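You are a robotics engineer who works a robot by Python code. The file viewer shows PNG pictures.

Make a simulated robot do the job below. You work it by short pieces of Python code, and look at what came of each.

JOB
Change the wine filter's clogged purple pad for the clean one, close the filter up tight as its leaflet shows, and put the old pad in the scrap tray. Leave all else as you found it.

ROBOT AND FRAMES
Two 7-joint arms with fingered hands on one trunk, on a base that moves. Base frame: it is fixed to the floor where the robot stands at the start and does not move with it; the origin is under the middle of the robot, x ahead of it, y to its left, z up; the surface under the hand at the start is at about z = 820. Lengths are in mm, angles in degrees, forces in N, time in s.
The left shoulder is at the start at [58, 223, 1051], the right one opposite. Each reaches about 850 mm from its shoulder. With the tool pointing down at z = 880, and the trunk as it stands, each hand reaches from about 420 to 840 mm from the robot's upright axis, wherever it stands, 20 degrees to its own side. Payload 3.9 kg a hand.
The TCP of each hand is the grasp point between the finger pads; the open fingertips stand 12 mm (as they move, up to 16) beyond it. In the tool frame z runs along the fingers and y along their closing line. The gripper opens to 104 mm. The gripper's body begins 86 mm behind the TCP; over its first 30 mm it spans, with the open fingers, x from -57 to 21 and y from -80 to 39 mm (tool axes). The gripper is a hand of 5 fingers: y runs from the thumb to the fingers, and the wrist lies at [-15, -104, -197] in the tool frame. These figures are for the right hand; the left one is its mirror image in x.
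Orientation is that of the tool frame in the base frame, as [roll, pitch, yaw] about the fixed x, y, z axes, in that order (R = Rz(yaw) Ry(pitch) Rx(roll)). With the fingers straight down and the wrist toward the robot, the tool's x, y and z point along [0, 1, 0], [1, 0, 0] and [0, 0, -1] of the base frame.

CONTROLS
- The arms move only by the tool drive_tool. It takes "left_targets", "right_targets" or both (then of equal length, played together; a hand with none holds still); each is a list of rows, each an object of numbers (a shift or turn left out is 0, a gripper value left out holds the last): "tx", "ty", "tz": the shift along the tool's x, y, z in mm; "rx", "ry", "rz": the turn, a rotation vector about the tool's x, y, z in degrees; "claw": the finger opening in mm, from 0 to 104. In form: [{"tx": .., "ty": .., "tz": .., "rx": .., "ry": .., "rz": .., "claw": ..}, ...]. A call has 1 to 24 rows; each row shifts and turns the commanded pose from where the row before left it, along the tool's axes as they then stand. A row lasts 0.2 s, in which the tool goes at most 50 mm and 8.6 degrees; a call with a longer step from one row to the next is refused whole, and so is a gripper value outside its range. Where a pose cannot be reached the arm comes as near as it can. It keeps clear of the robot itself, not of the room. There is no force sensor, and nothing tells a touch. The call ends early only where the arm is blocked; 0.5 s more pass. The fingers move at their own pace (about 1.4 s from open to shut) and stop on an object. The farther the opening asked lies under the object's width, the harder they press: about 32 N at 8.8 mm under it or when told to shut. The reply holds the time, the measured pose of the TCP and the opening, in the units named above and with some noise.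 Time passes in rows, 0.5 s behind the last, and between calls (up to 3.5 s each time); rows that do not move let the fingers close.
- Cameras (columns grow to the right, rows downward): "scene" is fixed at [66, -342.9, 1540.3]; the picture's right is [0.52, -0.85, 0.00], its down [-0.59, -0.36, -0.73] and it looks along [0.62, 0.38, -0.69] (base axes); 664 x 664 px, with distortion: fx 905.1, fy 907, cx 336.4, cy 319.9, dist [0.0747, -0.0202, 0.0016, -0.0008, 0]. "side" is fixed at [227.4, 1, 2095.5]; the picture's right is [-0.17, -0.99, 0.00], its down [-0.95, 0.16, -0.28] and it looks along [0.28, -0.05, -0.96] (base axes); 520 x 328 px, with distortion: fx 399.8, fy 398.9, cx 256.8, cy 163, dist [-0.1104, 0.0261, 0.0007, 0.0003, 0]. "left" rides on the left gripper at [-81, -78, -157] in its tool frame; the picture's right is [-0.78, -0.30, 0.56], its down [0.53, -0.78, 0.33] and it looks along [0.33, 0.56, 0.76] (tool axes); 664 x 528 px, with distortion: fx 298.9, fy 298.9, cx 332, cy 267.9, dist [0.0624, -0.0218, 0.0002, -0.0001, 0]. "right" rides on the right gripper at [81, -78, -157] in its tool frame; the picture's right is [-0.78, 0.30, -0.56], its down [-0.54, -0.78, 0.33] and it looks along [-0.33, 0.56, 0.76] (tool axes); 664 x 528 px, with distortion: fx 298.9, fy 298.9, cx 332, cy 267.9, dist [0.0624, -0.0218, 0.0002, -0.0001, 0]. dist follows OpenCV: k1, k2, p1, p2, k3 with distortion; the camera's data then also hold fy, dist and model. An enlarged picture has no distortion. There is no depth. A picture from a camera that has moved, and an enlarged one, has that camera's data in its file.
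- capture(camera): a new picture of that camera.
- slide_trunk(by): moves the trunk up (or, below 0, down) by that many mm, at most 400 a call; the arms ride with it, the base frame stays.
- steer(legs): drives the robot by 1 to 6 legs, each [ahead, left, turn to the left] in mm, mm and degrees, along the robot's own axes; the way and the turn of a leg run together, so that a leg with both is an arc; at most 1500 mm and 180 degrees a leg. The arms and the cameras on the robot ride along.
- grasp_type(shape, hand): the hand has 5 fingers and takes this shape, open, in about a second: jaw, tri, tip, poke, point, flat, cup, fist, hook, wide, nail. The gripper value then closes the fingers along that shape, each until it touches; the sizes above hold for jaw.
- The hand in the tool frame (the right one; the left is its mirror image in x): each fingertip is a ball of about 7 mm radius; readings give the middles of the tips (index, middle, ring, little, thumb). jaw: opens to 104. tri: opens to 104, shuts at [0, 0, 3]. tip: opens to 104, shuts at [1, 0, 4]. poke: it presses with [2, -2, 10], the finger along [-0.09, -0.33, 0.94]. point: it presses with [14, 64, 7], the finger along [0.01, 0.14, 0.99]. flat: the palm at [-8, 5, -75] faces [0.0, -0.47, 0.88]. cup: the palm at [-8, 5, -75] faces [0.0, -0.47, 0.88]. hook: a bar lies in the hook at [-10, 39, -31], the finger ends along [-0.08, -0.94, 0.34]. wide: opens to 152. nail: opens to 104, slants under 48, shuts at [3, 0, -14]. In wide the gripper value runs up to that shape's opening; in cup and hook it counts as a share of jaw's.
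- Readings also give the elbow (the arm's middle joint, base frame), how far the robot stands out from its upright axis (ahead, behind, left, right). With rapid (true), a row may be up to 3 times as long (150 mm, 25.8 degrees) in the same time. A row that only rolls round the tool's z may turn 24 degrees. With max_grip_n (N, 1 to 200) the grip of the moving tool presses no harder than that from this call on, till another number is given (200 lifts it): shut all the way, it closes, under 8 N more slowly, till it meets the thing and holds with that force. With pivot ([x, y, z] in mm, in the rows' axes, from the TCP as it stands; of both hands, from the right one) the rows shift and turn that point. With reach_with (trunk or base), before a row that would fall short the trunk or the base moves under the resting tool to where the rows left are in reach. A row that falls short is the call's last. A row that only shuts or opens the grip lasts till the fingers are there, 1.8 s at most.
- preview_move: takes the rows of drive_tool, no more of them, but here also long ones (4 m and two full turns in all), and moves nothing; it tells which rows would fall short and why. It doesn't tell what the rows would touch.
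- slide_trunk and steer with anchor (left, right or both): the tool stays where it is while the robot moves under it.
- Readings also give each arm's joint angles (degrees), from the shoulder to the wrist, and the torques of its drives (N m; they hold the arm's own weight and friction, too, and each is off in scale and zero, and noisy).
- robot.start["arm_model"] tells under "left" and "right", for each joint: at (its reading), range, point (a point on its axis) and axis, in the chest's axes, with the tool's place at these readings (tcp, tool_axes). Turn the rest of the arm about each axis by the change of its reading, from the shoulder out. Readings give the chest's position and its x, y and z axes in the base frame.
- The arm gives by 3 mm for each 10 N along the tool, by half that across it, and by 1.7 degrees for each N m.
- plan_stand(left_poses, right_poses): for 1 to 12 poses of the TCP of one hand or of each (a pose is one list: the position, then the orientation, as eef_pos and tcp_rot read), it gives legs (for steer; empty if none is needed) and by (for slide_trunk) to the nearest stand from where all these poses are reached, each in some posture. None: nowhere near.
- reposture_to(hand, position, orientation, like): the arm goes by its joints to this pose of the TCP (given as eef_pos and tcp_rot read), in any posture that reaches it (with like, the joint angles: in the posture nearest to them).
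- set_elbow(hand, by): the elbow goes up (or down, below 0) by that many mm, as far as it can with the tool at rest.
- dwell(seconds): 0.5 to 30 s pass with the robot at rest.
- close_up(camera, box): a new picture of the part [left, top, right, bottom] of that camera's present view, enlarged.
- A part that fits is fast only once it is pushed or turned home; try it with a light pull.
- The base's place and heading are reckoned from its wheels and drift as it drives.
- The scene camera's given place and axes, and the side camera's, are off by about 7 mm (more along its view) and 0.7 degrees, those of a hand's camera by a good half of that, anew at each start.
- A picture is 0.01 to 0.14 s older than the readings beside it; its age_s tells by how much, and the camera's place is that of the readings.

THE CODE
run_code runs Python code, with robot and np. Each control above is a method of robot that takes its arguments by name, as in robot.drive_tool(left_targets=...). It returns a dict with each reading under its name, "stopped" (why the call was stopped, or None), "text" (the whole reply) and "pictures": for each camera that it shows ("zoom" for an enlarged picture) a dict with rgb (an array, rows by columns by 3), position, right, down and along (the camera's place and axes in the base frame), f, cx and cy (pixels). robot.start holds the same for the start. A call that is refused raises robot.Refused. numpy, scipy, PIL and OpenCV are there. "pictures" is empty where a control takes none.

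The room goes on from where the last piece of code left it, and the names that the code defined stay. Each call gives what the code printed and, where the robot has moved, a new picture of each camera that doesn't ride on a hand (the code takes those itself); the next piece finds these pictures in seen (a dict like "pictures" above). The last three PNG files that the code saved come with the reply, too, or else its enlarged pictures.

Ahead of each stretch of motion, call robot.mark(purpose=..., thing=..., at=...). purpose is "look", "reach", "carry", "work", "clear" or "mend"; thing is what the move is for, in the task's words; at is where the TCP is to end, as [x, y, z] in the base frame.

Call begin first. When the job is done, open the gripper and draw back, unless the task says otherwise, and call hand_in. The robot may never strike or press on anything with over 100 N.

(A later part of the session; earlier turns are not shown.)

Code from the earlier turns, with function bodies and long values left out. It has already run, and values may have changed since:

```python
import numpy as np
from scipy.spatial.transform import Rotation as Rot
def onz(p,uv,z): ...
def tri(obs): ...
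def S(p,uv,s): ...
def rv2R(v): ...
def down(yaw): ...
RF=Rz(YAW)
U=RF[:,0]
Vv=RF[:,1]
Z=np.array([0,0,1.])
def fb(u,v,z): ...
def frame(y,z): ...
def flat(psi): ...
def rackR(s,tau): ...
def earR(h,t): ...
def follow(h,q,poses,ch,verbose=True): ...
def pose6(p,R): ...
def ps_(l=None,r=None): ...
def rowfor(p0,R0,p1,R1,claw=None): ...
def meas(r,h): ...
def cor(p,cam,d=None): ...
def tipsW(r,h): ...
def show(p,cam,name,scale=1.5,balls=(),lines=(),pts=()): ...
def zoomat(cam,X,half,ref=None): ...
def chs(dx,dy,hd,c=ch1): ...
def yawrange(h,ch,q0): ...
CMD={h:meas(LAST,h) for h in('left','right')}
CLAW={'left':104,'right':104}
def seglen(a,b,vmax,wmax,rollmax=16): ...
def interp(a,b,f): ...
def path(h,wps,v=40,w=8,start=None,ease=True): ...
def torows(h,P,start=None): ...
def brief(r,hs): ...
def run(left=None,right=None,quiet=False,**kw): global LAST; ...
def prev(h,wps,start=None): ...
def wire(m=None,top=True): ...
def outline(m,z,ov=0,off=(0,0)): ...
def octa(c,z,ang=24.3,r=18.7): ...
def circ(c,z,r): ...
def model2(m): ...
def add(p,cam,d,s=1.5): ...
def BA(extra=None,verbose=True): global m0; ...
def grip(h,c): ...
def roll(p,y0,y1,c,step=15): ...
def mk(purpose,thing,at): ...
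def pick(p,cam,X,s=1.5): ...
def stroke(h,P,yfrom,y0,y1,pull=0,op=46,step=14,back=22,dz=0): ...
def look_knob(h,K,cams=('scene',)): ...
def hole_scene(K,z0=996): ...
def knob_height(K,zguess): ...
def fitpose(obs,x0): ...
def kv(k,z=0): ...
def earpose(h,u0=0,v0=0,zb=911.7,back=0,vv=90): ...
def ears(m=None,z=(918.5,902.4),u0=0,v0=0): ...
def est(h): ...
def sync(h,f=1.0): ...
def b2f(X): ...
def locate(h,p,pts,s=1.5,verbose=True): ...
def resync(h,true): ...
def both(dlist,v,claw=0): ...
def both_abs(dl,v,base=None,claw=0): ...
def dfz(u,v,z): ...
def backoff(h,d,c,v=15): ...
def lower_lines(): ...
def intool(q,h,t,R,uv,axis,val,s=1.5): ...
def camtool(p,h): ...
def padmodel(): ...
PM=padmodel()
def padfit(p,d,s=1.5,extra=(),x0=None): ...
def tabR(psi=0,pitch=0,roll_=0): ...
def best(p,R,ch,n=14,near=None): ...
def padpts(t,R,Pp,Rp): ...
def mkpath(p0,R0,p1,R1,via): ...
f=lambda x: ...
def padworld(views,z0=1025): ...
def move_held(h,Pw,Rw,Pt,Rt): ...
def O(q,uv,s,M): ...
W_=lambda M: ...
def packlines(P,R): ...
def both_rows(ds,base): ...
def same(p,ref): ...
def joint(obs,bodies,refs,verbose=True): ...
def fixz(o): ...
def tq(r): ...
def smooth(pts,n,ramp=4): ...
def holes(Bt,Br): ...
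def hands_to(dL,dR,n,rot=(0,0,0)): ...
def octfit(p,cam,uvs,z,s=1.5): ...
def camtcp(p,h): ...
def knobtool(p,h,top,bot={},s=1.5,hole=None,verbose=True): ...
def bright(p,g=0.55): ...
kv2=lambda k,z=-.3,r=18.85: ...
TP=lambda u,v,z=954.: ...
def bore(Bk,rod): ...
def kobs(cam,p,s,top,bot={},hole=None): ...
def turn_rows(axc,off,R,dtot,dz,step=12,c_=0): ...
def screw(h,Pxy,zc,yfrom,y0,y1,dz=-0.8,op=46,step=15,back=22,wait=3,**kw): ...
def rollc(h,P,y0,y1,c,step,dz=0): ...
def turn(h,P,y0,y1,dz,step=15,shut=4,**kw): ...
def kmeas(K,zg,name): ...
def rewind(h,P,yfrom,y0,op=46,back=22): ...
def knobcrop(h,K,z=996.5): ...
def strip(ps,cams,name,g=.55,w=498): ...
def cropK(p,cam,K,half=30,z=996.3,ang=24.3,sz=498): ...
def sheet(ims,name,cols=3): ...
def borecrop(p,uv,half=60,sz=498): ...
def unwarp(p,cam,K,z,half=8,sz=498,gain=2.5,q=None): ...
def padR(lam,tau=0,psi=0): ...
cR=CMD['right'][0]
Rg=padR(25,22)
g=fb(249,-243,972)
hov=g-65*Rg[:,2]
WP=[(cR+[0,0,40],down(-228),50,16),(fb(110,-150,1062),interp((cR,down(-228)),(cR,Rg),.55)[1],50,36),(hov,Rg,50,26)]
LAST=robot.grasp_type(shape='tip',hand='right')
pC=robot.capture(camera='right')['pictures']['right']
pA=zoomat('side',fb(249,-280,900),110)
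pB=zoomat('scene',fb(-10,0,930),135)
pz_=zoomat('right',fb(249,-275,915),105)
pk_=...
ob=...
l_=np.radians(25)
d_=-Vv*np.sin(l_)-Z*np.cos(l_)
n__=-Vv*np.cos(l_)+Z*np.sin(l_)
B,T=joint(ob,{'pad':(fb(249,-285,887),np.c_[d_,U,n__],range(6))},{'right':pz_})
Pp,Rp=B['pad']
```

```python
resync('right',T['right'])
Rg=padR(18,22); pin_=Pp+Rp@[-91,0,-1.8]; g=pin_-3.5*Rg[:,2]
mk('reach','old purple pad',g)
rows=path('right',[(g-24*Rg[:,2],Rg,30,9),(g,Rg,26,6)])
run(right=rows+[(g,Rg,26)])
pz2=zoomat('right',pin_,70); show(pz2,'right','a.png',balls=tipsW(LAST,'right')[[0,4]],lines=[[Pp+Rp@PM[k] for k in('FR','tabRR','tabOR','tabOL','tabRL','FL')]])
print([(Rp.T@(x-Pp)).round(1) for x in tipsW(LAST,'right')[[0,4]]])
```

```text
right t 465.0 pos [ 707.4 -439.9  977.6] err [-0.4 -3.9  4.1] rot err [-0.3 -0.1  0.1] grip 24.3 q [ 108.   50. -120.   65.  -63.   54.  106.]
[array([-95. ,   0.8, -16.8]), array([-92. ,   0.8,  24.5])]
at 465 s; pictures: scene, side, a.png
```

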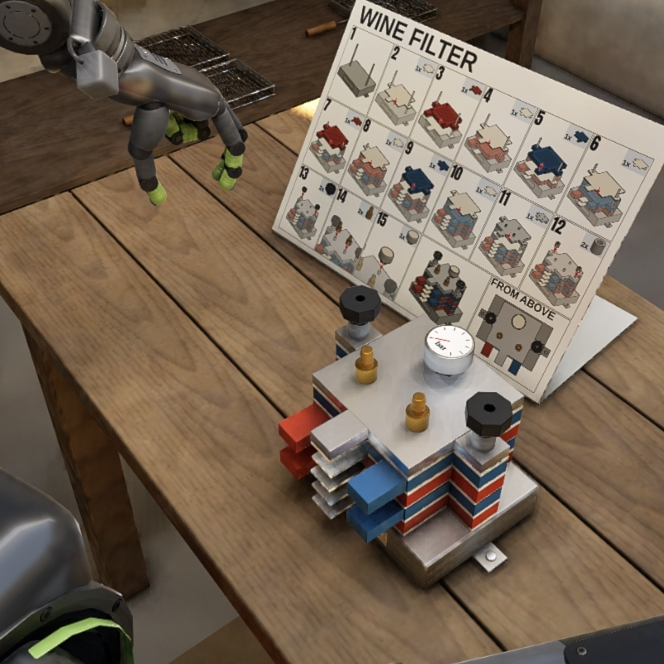

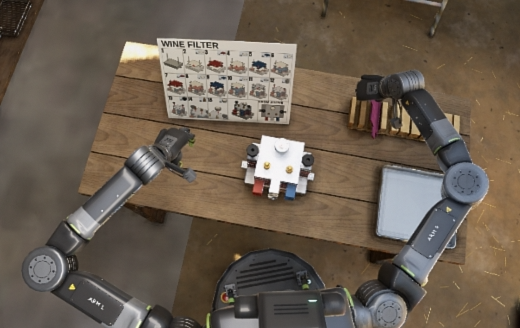

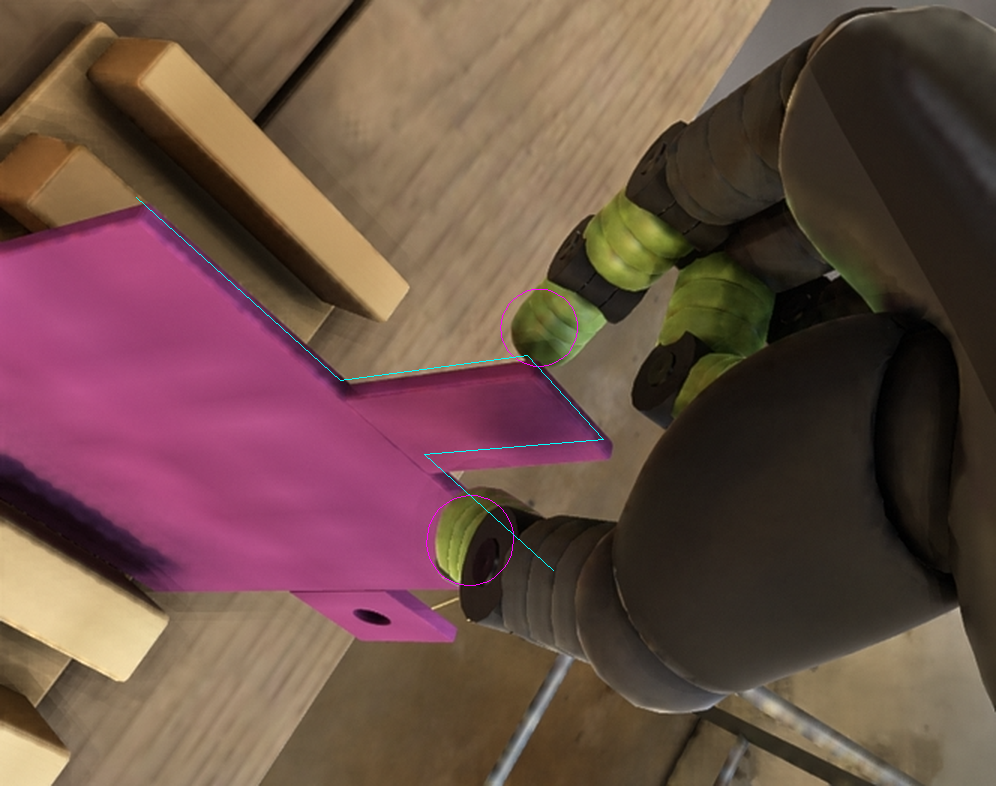

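```python
PW=lambda k:Pp+Rp@PM[k]
tR,RR,_=locate('right',pz2,[((524,378),PW('tabOR')),((609,458),PW('tabOL')),((432,474),PW('tabRL')),((142,223),PW('FR')),((452,642),PW('LearOF')),((358,638),PW('LearOB')),((372,617),PW('holeL'))])
dlt=g-tR; print(dlt, Rp.T@dlt)
assert np.linalg.norm(dlt)<7
c=CMD['right'][0]+dlt
run(right=[(c,Rg,18),(c,Rg,0)]+[(c,Rg,0)]*5,max_grip_n=32)
print(LAST['right_fingertips'][0::4])
pz3=zoomat('right',pin_+50*Rp[:,0],110); show(pz3,'right','a.png')
mk('carry','old purple pad',fb(-36,-425,855))
dd=Rp[:,0]
run(right=path('right',[(c-12*dd,Rg,0,5),(c-50*dd,Rg,0,11),(c-62*dd+[0,0,8],Rg,0,8)]))
print(LAST['right_fingertips'][0::4])
pz4=zoomat('right',pin_+10*Rp[:,0],110); show(pz4,'right','b.png',scale=2)
```

```text
right shift [-1.96, 2.91, -0.68, 0.06, -0.05, 0.09] rms 0.50 tcp [ 707.  -436.6  977.6] reading [707.4, -439.9, 977.6] cmd [ 707.8 -436.   973.5]
[ 0.8  0.6 -4.1] [ 3.4  0.6 -2.5]
right t 467.3 pos [ 708.7 -440.2  972.6] err [ 0.1 -4.8  3.1] rot err [-0.3 -0.1 -0. ] grip 7.8 q [ 107.   50. -120.   64.  -63.   53.  106.]
[[1.6, 5.3, 3.2], [0.7, -6.0, 0.7]]
right t 469.8 pos [ 718.7 -414.7 1037.6] err [ 1.1 -3.2  3.6] rot err [-0.3 -0.1  0.1] grip 7.8 q [ 113.   46. -118.   62.  -63.   60.  109.]
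[[1.7, 6.6, 2.3], [0.7, -6.0, 0.7]]
at 470 s; pictures: scene, side, a.png, b.png
```

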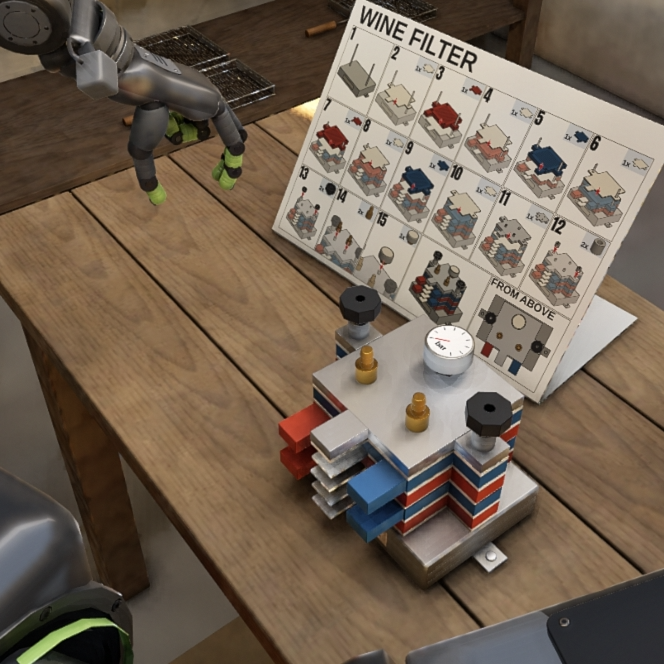

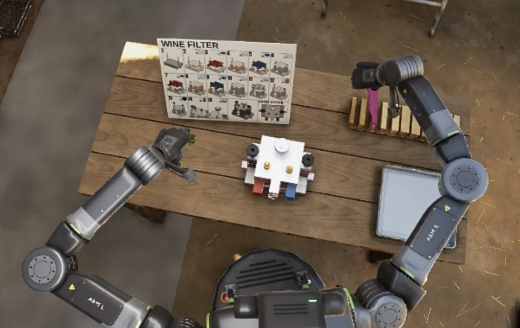

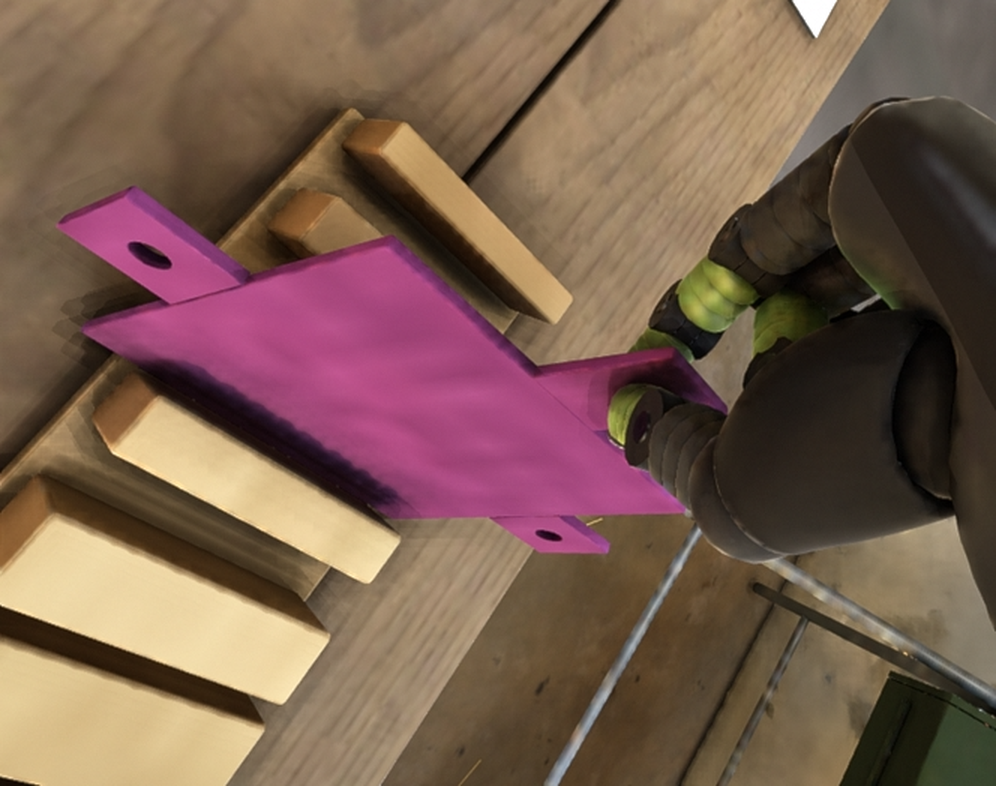

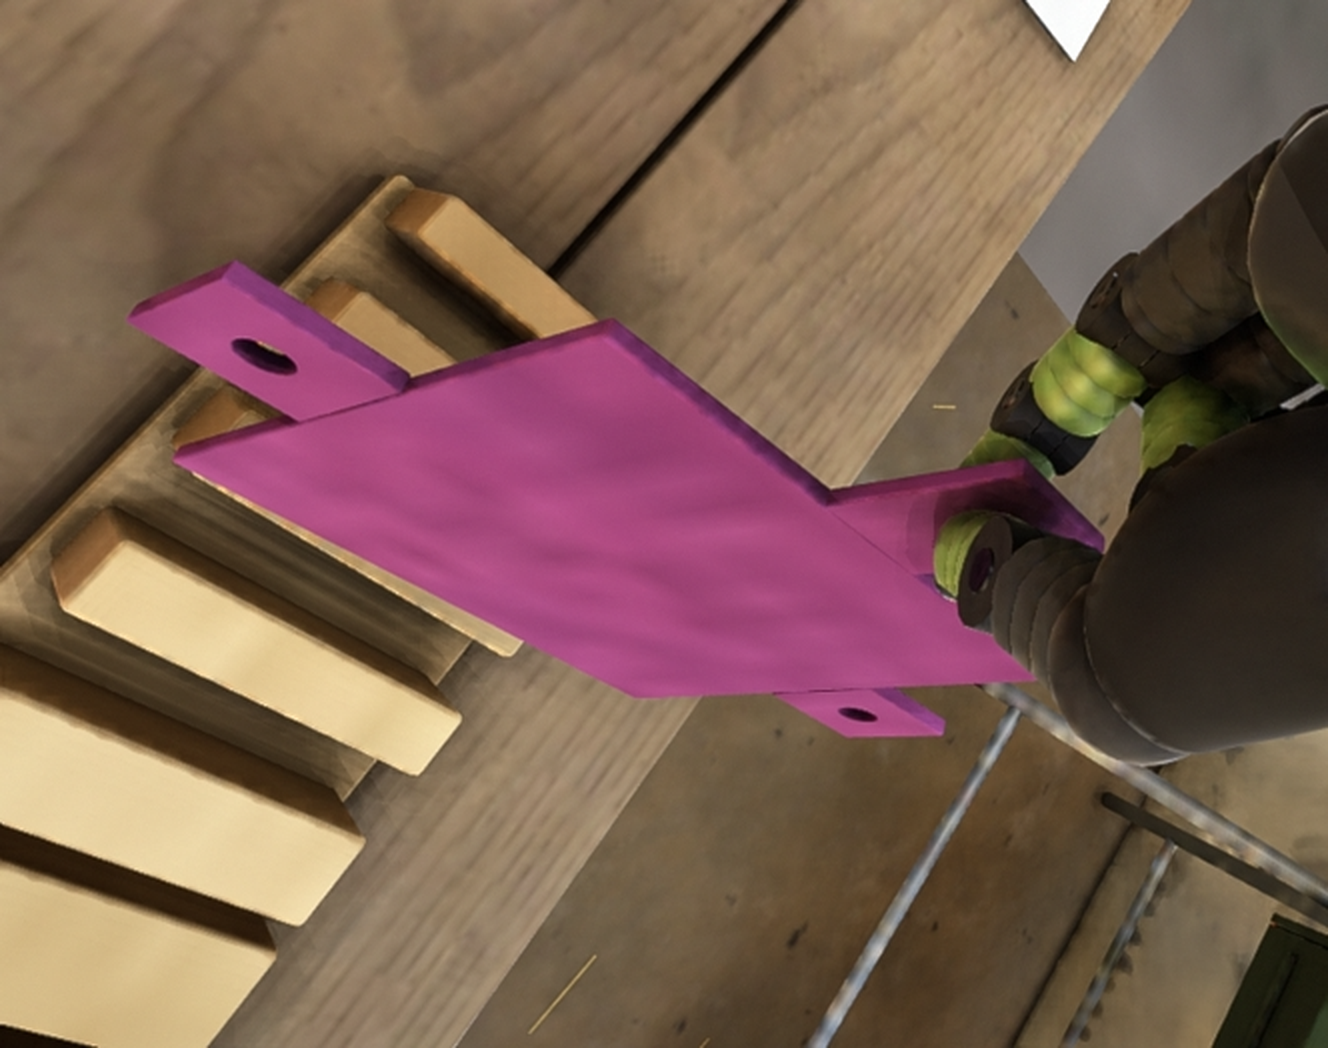

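```python
pk_={'earOB':(128,319),'earOF':(224,279),'earRoot':(400,394),'BR':(173,462),'FR':(600,334),'tabRR':(826,505),'BL':(635,697),'LearOF':(941,736),'LearOB':(849,737),'holeR':(264,356),'holeL':(857,715)}
ob=[O(cor(pz4,'right'),uv,2,PM[k]) for k,uv in pk_.items()]
Pq,Rq,rms=fitpose(ob,np.r_[Pp-62*dd,Rot.from_matrix(Rp).as_rotvec()]); t_,R_=camtcp(pz4,'right')
PT=(R_.T@(Pq-t_),R_.T@Rq); print(rms,'centre',b2f(Pq),'axes in filter frame\n',np.round(RF.T@Rq,3).tolist(),'tcp in pad',Rq.T@(t_-Pq))
print('true-cmd',t_-CMD['right'][0])
ps0=robot.start['pictures']['side']; qs0=cor(ps0,'side')
for uv in((382.5,165.5),(459.5,177),(456.5,249),(376,236.5)): print(b2f(onz(qs0,uv,845)).round())
pT=zoomat('side',fb(-40,-470,830),150); show(pT,'side','a.png',scale=3)
```

```text
0.7445102282490599 centre [ 249.4 -263.   955.9] axes in filter frame
 [[0.016, 0.999, 0.048], [-0.43, 0.05, -0.901], [-0.903, -0.006, 0.431]] tcp in pad [-91.6  -0.1   0.1]
true-cmd [ 2.1 -2.7  4.6]
[  73. -338.  845.]
[  81. -600.  845.]
[-159. -603.  845.]
[-163. -341.  845.]
at 470 s; pictures: a.png
```

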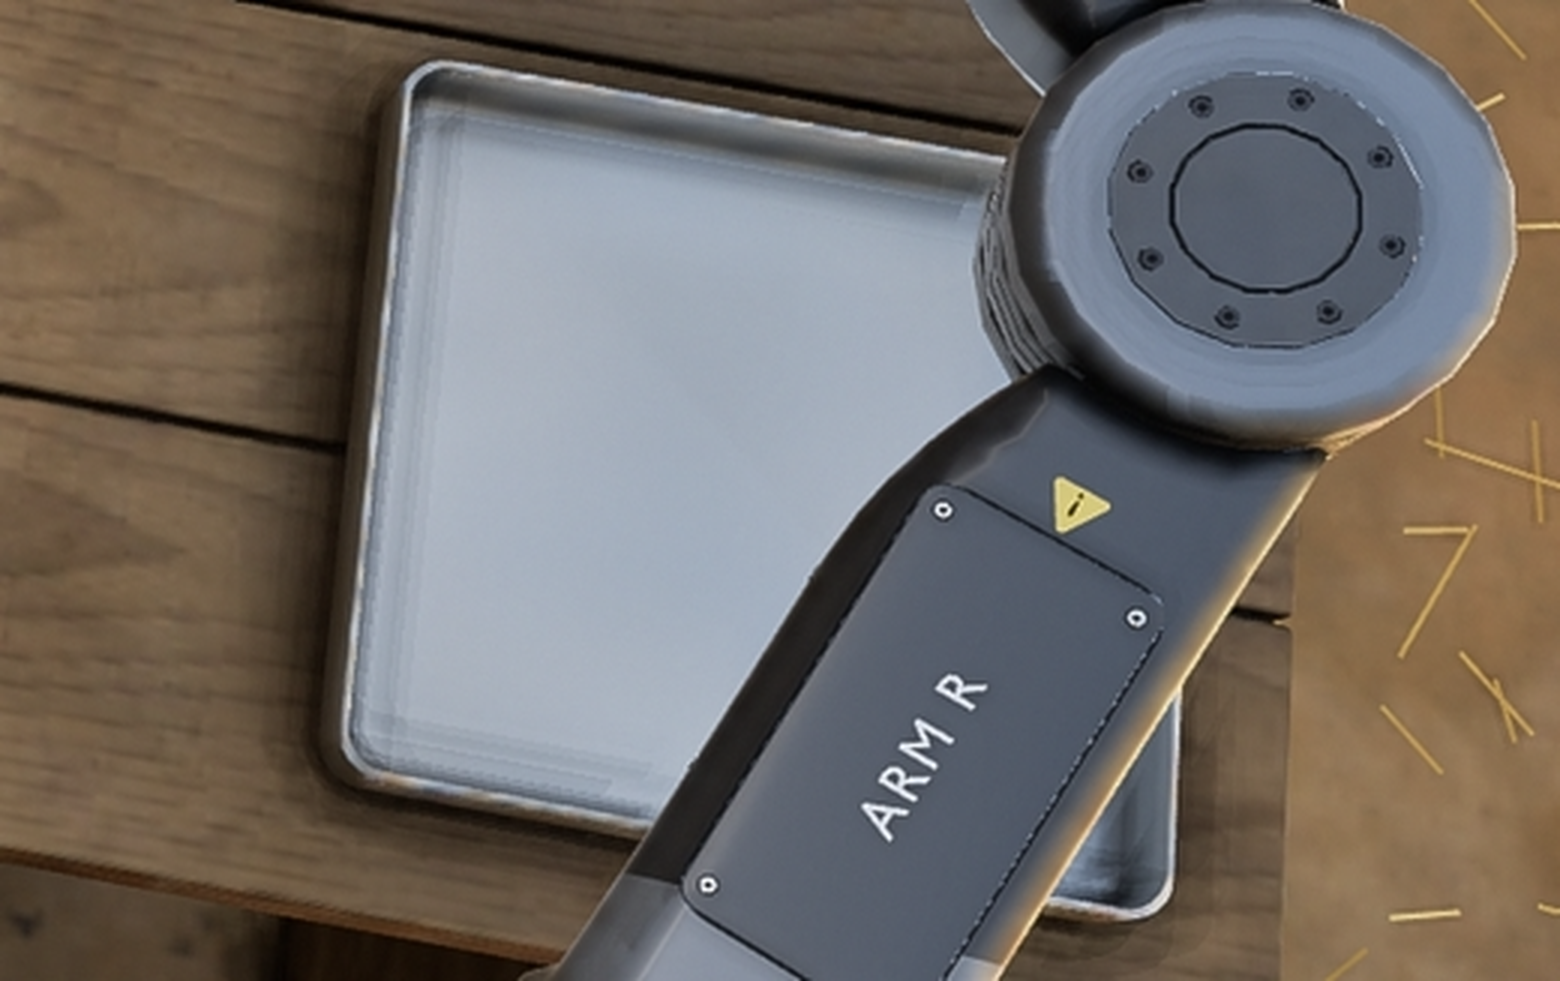

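```python
c=CMD['right'][0]; p0_=b2f(c)
K_=smooth([np.r_[p0_,18*2],(170,-270,1030,32*2),(40,-368,988,50*2),(-44,-418,935,58*2)],17,3.5)
rows=[(fb(*k[:3]),padR(k[3]/2,22),0) for k in K_]
r=robot.preview_move(right_targets=torows('right',rows)); print(r['text'])
assert 'every row is in reach' in r['text']
mk('carry','old purple pad',fb(-43,-425,855))
run(right=rows)
print(LAST['right_fingertips'][0::4])
pC=robot.capture(camera='right')['pictures']['right']; show(pC,'right','a.png',scale=2,lines=[[fb(77,-340,845),fb(79,-601,845),fb(-160,-602,845),fb(-162,-341,845),fb(77,-340,845)]])
pT=zoomat('side',fb(-40,-470,830),150); show(pT,'side','b.png',scale=3)
```

```text
every row is in reach
right fingertips at the last pose, as now bent (base frame): [[378.0, -497.0, 931.0], [382.0, -449.0, 970.0], [398.0, -444.0, 978.0], [409.0, -440.0, 984.0], [378.0, -502.0, 942.0]]
right t 474.2 pos [ 378.2 -497.9  937. ] err [-0.3 -3.3  2. ] rot err [ 0.   0.1 -0.2] grip 7.7 q [ 112.   91. -125.  135. -124.   90.  141.]
[[1.5, 4.5, 1.7], [0.7, -6.0, 0.7]]
at 474 s; pictures: scene, side, a.png, b.png
```

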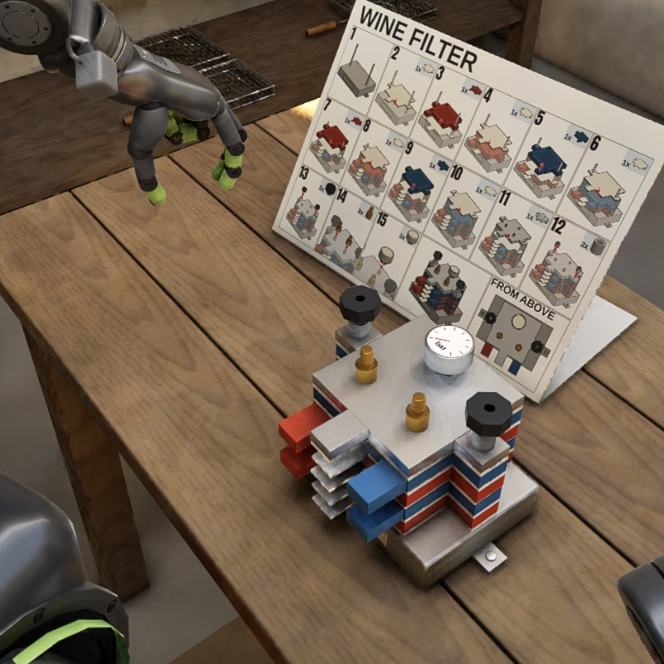

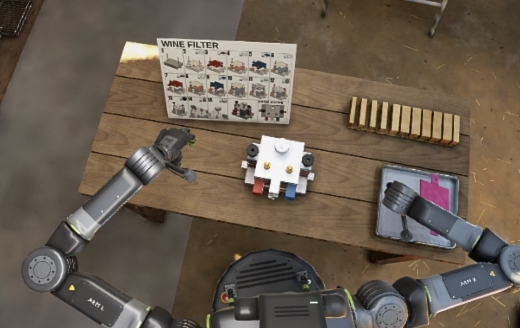

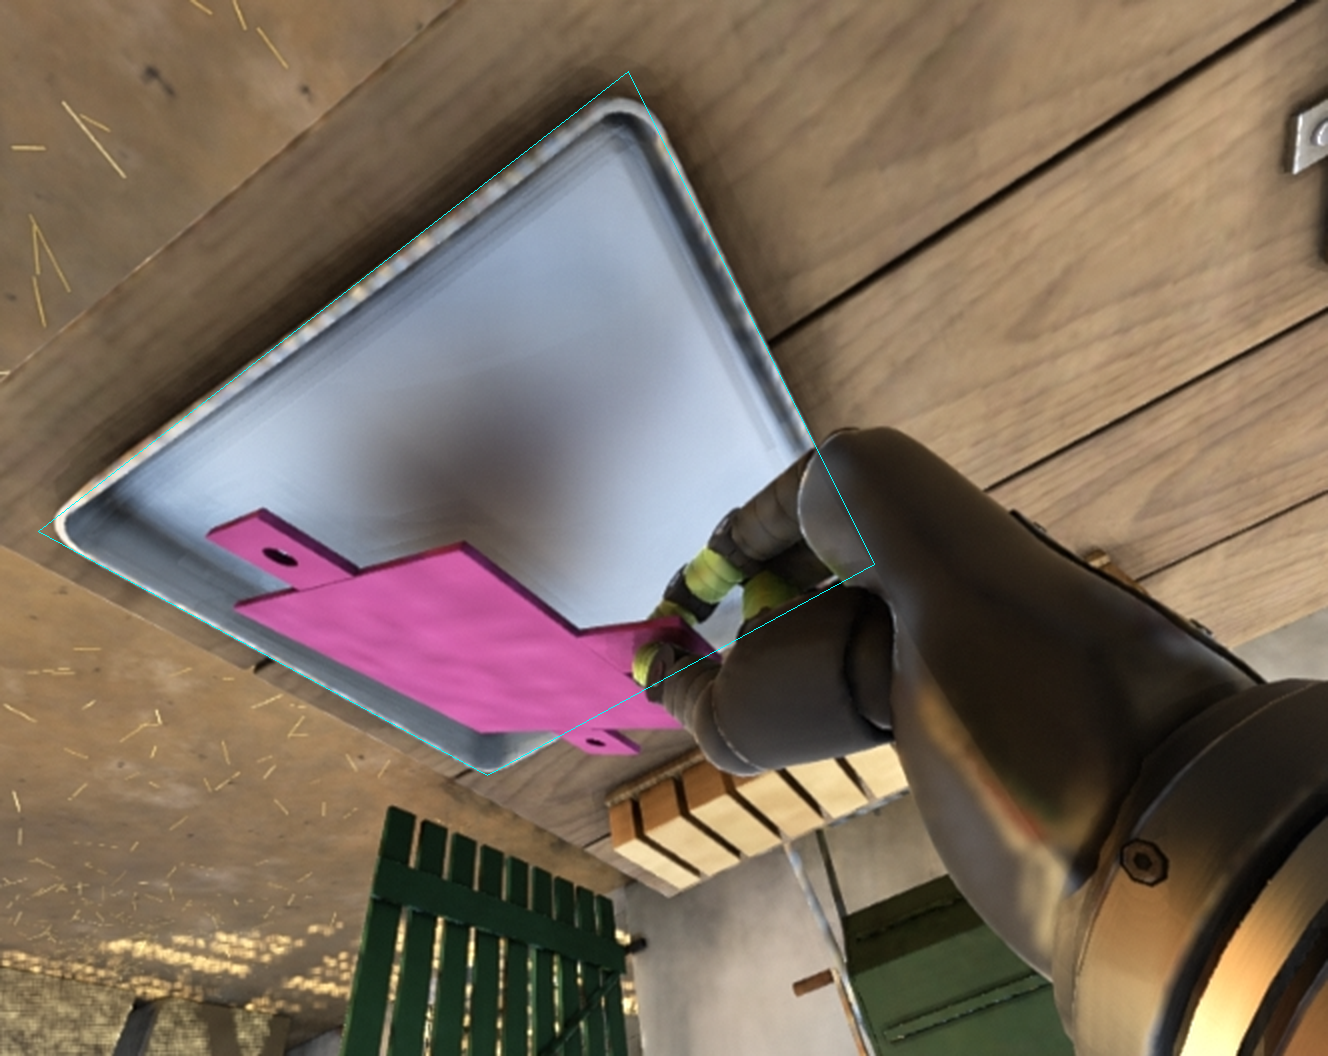

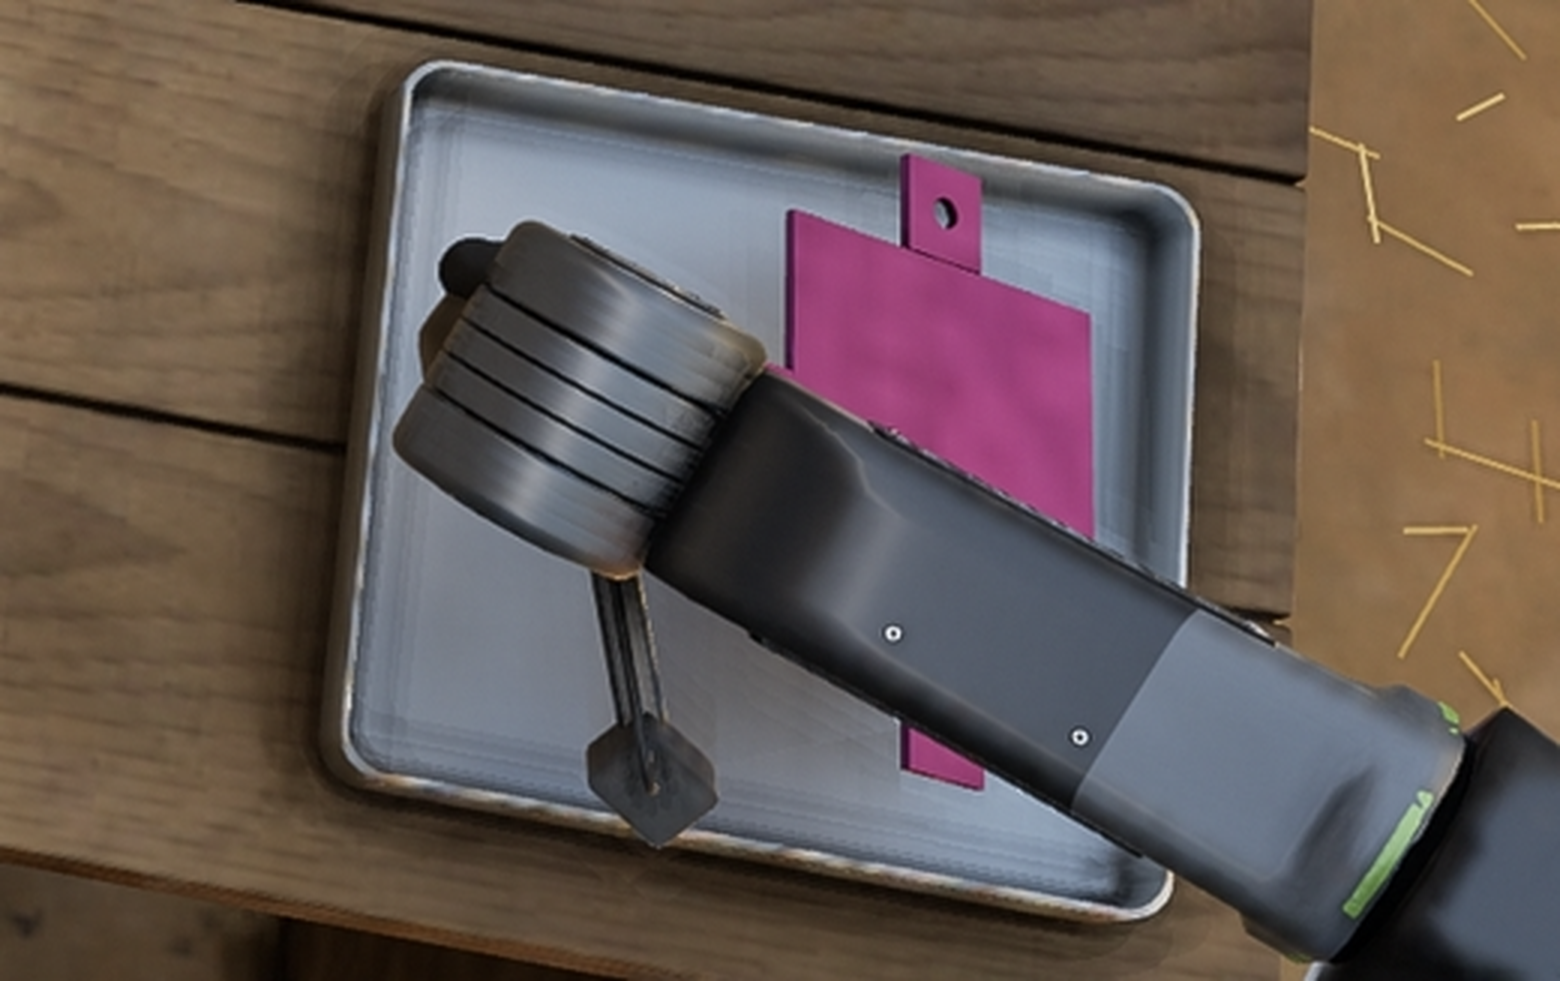

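```python
pk_={'earOB':(206,537),'earOF':(259,517),'earRoot':(354,576),'BR':(234,607),'FR':(461,549),'tabRR':(580,637),'BL':(481,732),'LearOF':(639,754),'LearOB':(588,754),'holeR':(280,557),'holeL':(596,742)}
ob=[('right',pC,uv,2,'pad',PM[k]) for k,uv in pk_.items()]+[('side',pT,uv,3,'pad',PM[k]) for k,uv in{'FL':(796,210),'BL':(1090,313),'LearOF':(911,154),'LearOB':(982,177),'holeL':(946,213),'earOB':(983,790)}.items()]
c,R=CMD['right']
B,T=joint(ob,{'pad':(c+R@PT[0],R@PT[1],range(6))},{'right':pC})
Pq,Rq=B['pad']; print(np.round(RF.T@Rq,3).tolist())
for k in('tabOR','BR','BL','earOB','LearOB'): print(k,b2f(Pq+Rq@PM[k]).round())
for a_,b_2 in(((57,524),(1166,908)),((620,99),(350,772)),((488,772),(1187,196))):
    X,er=tri([S(cor(pC,'right'),a_,2),S(cor(pT,'side'),b_2,3)]); print(b2f(X).round(),er)
print(LAST['right_fingertips'])
```

```text
res [1.4, 2.4, 3.5, 2.2, 1.3, 4.4, 1.8, 0.4, 4.5, 2.5, 1.4, 1.2, 1.6, 1.1, 2.0, 0.4, 0.4]
pad [-39.34, -501.54, 895.19] rot [18.38, 23.35, -86.84]
right tcp [ -40.6 -419.8  936.2] cmd [ -44. -418.  935.]
[[0.01, 0.998, 0.059], [-0.893, 0.036, -0.448], [-0.45, -0.048, 0.892]]
tabOR [ -54. -408.  943.]
BR [-104. -562.  869.]
BL [  27. -558.  863.]
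earOB [-136. -519.  893.]
LearOB [  58. -512.  883.]
[-156. -598.  843.] [2.3, 2.3]
[-157. -346.  838.] [0.1, 0.1]
[  76. -596.  846.] [2.0, 2.0]
[[1.5, 4.5, 1.7], [-8.5, -1.5, -58.4], [-24.6, -4.1, -65.6], [-36.7, -5.6, -70.5], [0.7, -6.0, 0.7]]
at 474 s; pictures: none, as the robot has not moved
```

```python
resync('right',T['right'])
Rf=rv2R(-Vv*np.radians(-2.0))@padR(60,22)
# check the sign: the pad's far-side ear (+u) should come up
Rtest=Rf@CMD['right'][1].T@Rq; print('pad y axis z',Rtest[2,1])
if abs(Rtest[2,1])>abs(Rq[2,1]): Rf=rv2R(Vv*np.radians(-2.0))@padR(60,22); print('flipped',(Rf@CMD['right'][1].T@Rq)[2,1])
WD=[(fb(-43.5,-431,895),Rf,0,12),(fb(-43.5,-428,872),Rf,0,7),(fb(-43.5,-425,859),Rf,0,4.5)]
prev('right',WD)
run(right=path('right',WD))
print(LAST['right_fingertips'][0::4])
pC=robot.capture(camera='right')['pictures']['right']; show(pC,'right','a.png',scale=2)
pT=zoomat('side',fb(-40,-470,830),150); show(pT,'side','b.png',scale=3)
```

```text
pad y axis z -0.08406119907525086
flipped -0.014386491551516927
every row is in reach
right fingertips at the last pose, as now bent (base frame): [[374.0, -502.0, 855.0], [377.0, -451.0, 891.0], [392.0, -446.0, 899.0], [404.0, -442.0, 905.0], [373.0, -506.0, 865.0]]
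right t 476.9 pos [ 375.4 -503.2  861. ] err [-1.2 -1.8  2. ] rot err [ 0.  -0.3 -0. ] grip 7.4 q [ 101.   86. -132.  132. -138.   80.  152.]
[[3.0, 5.8, 2.5], [0.7, -6.0, 0.7]]
at 477 s; pictures: scene, side, a.png, b.png
```

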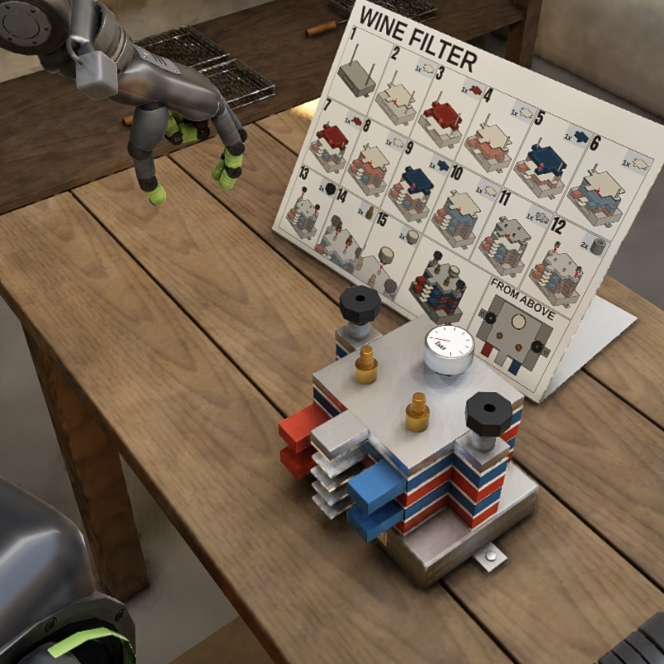

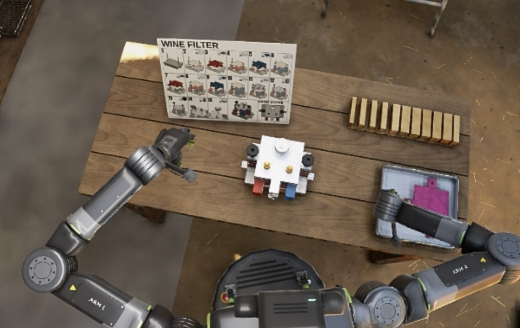

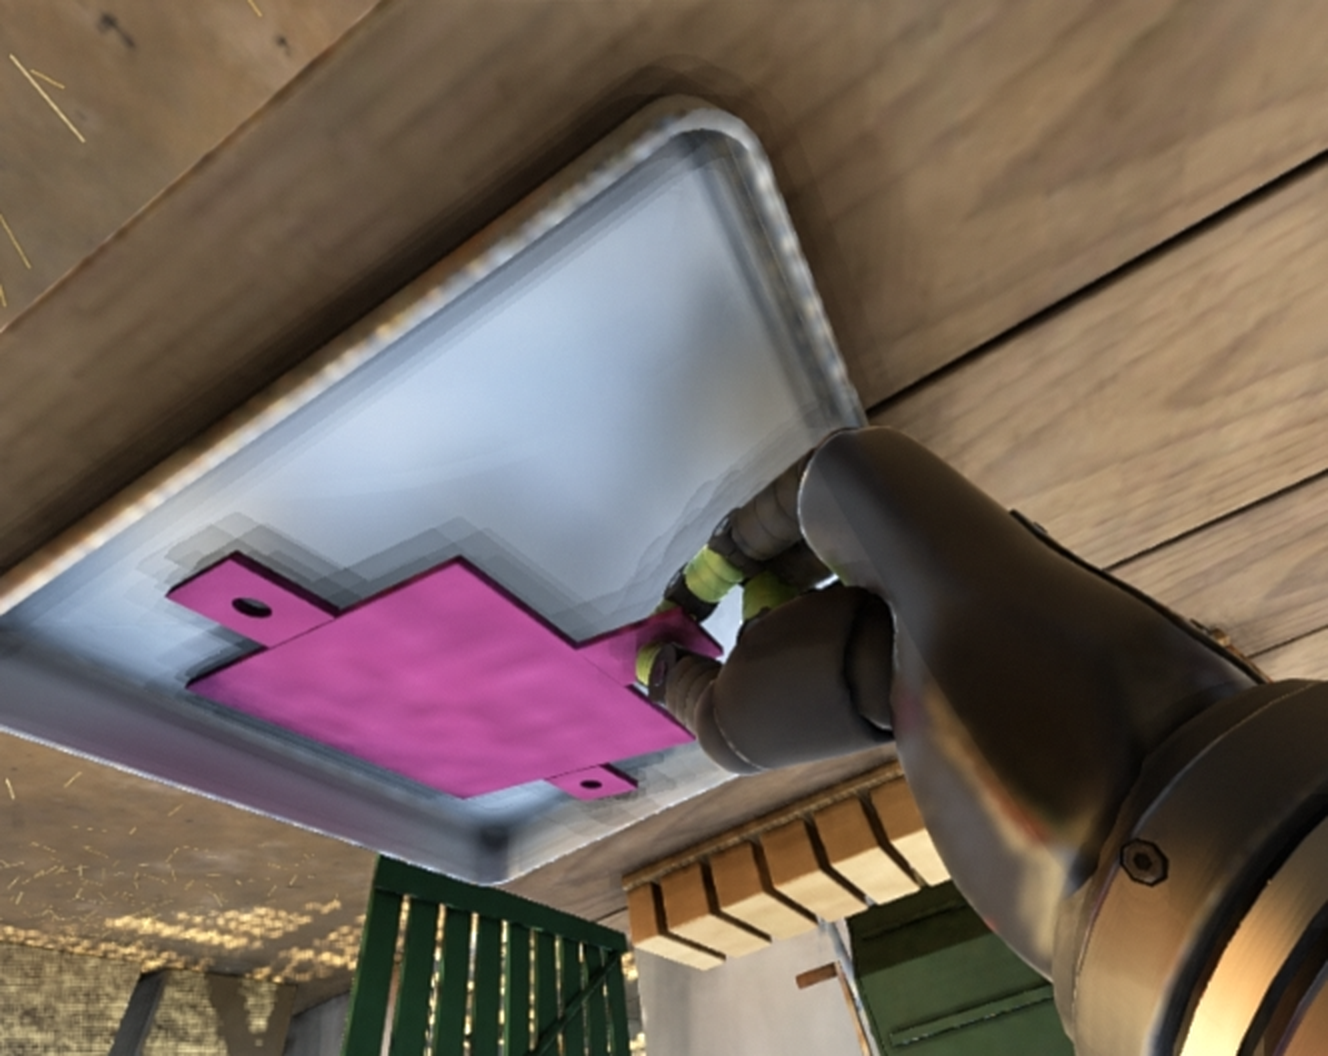

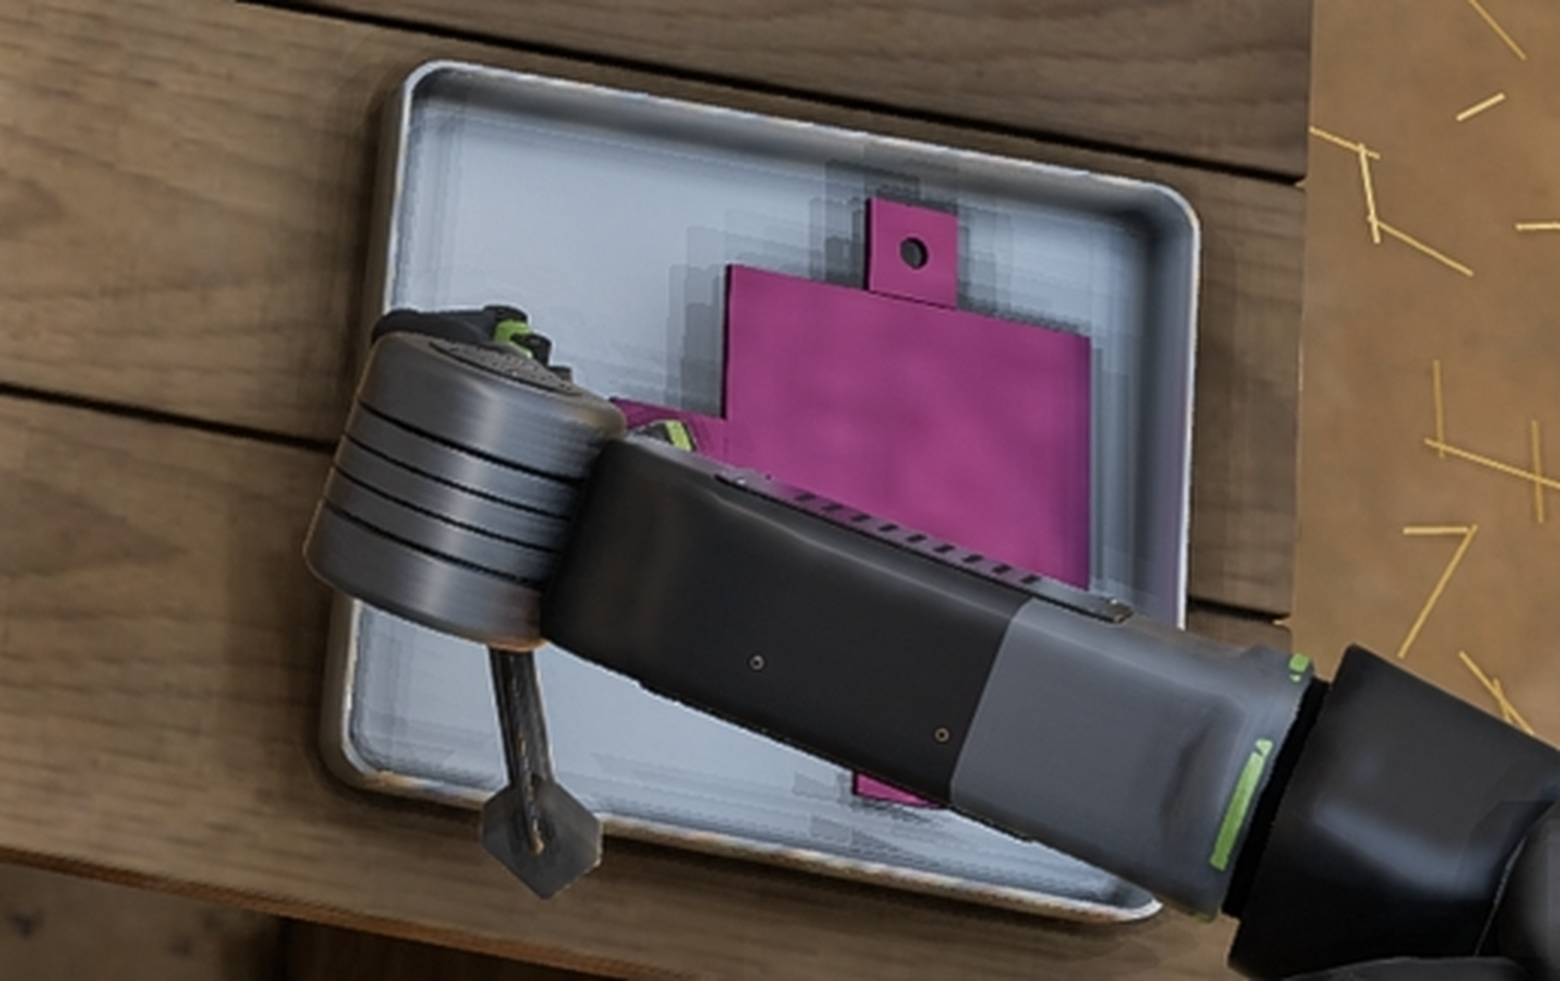

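```python
c,R=CMD['right']; tip0=c+R@[0,6,3]; print(b2f(tip0))
t0=b2f(tip0)
def tippose(dv,dz,lam,cl,vmax):
    R_=interp((c,Rf),(c,padR(20,22)),(60-lam)/40.)[1]
    return (fb(t0[0],t0[1]+dv,t0[2]+dz)-R_@[0,6+cl*.52,3],R_,cl,vmax)
WO=[tippose(1,-3,57,10,2.5),tippose(8,-9,42,26,5),tippose(24,-15,22,38,6),tippose(32,-13,20,42,5)]
prev('right',WO+[(WO[-1][0]+dfz(0,15,130),WO[-1][1])])
for w in WO: print(b2f(w[0]), 'thumb',b2f(w[0]+w[1]@[0,-7-w[2]*.5,3]))
mk('clear','old purple pad',WO[-1][0]+dfz(0,15,130))
run(right=path('right',WO,w=6))
pC=robot.capture(camera='right')['pictures']['right']; show(pC,'right','a.png',scale=2)
pT=zoomat('side',fb(-40,-470,830),150); show(pT,'side','b.png',scale=3)
```

```text
[ -42.1 -424.4  852.5]
every row is in reach
right fingertips at the last pose, as now bent (base frame): [[383.0, -476.0, 978.0], [375.0, -459.0, 1038.0], [388.0, -461.0, 1051.0], [398.0, -463.0, 1059.0], [381.0, -487.0, 984.0]]
[ -43.6 -427.2  860.3] thumb [ -42.8 -436.   868.9]
[ -43.6 -429.1  858.6] thumb [ -42.7 -445.8  869.9]
[ -43.3 -423.3  849.7] thumb [ -42.2 -448.4  856.8]
[ -43.3 -417.6  851.6] thumb [ -42.1 -444.9  858.6]
right t 479.4 pos [ 376.8 -496.6  853.9] err [-2.5 -2.1  2.3] rot err [-0.1 -0.1 -0.2] grip 43.1 q [  99.  110. -120.  122.  -99.   48.  112.]
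at 479 s; pictures: scene, side, a.png, b.png
```

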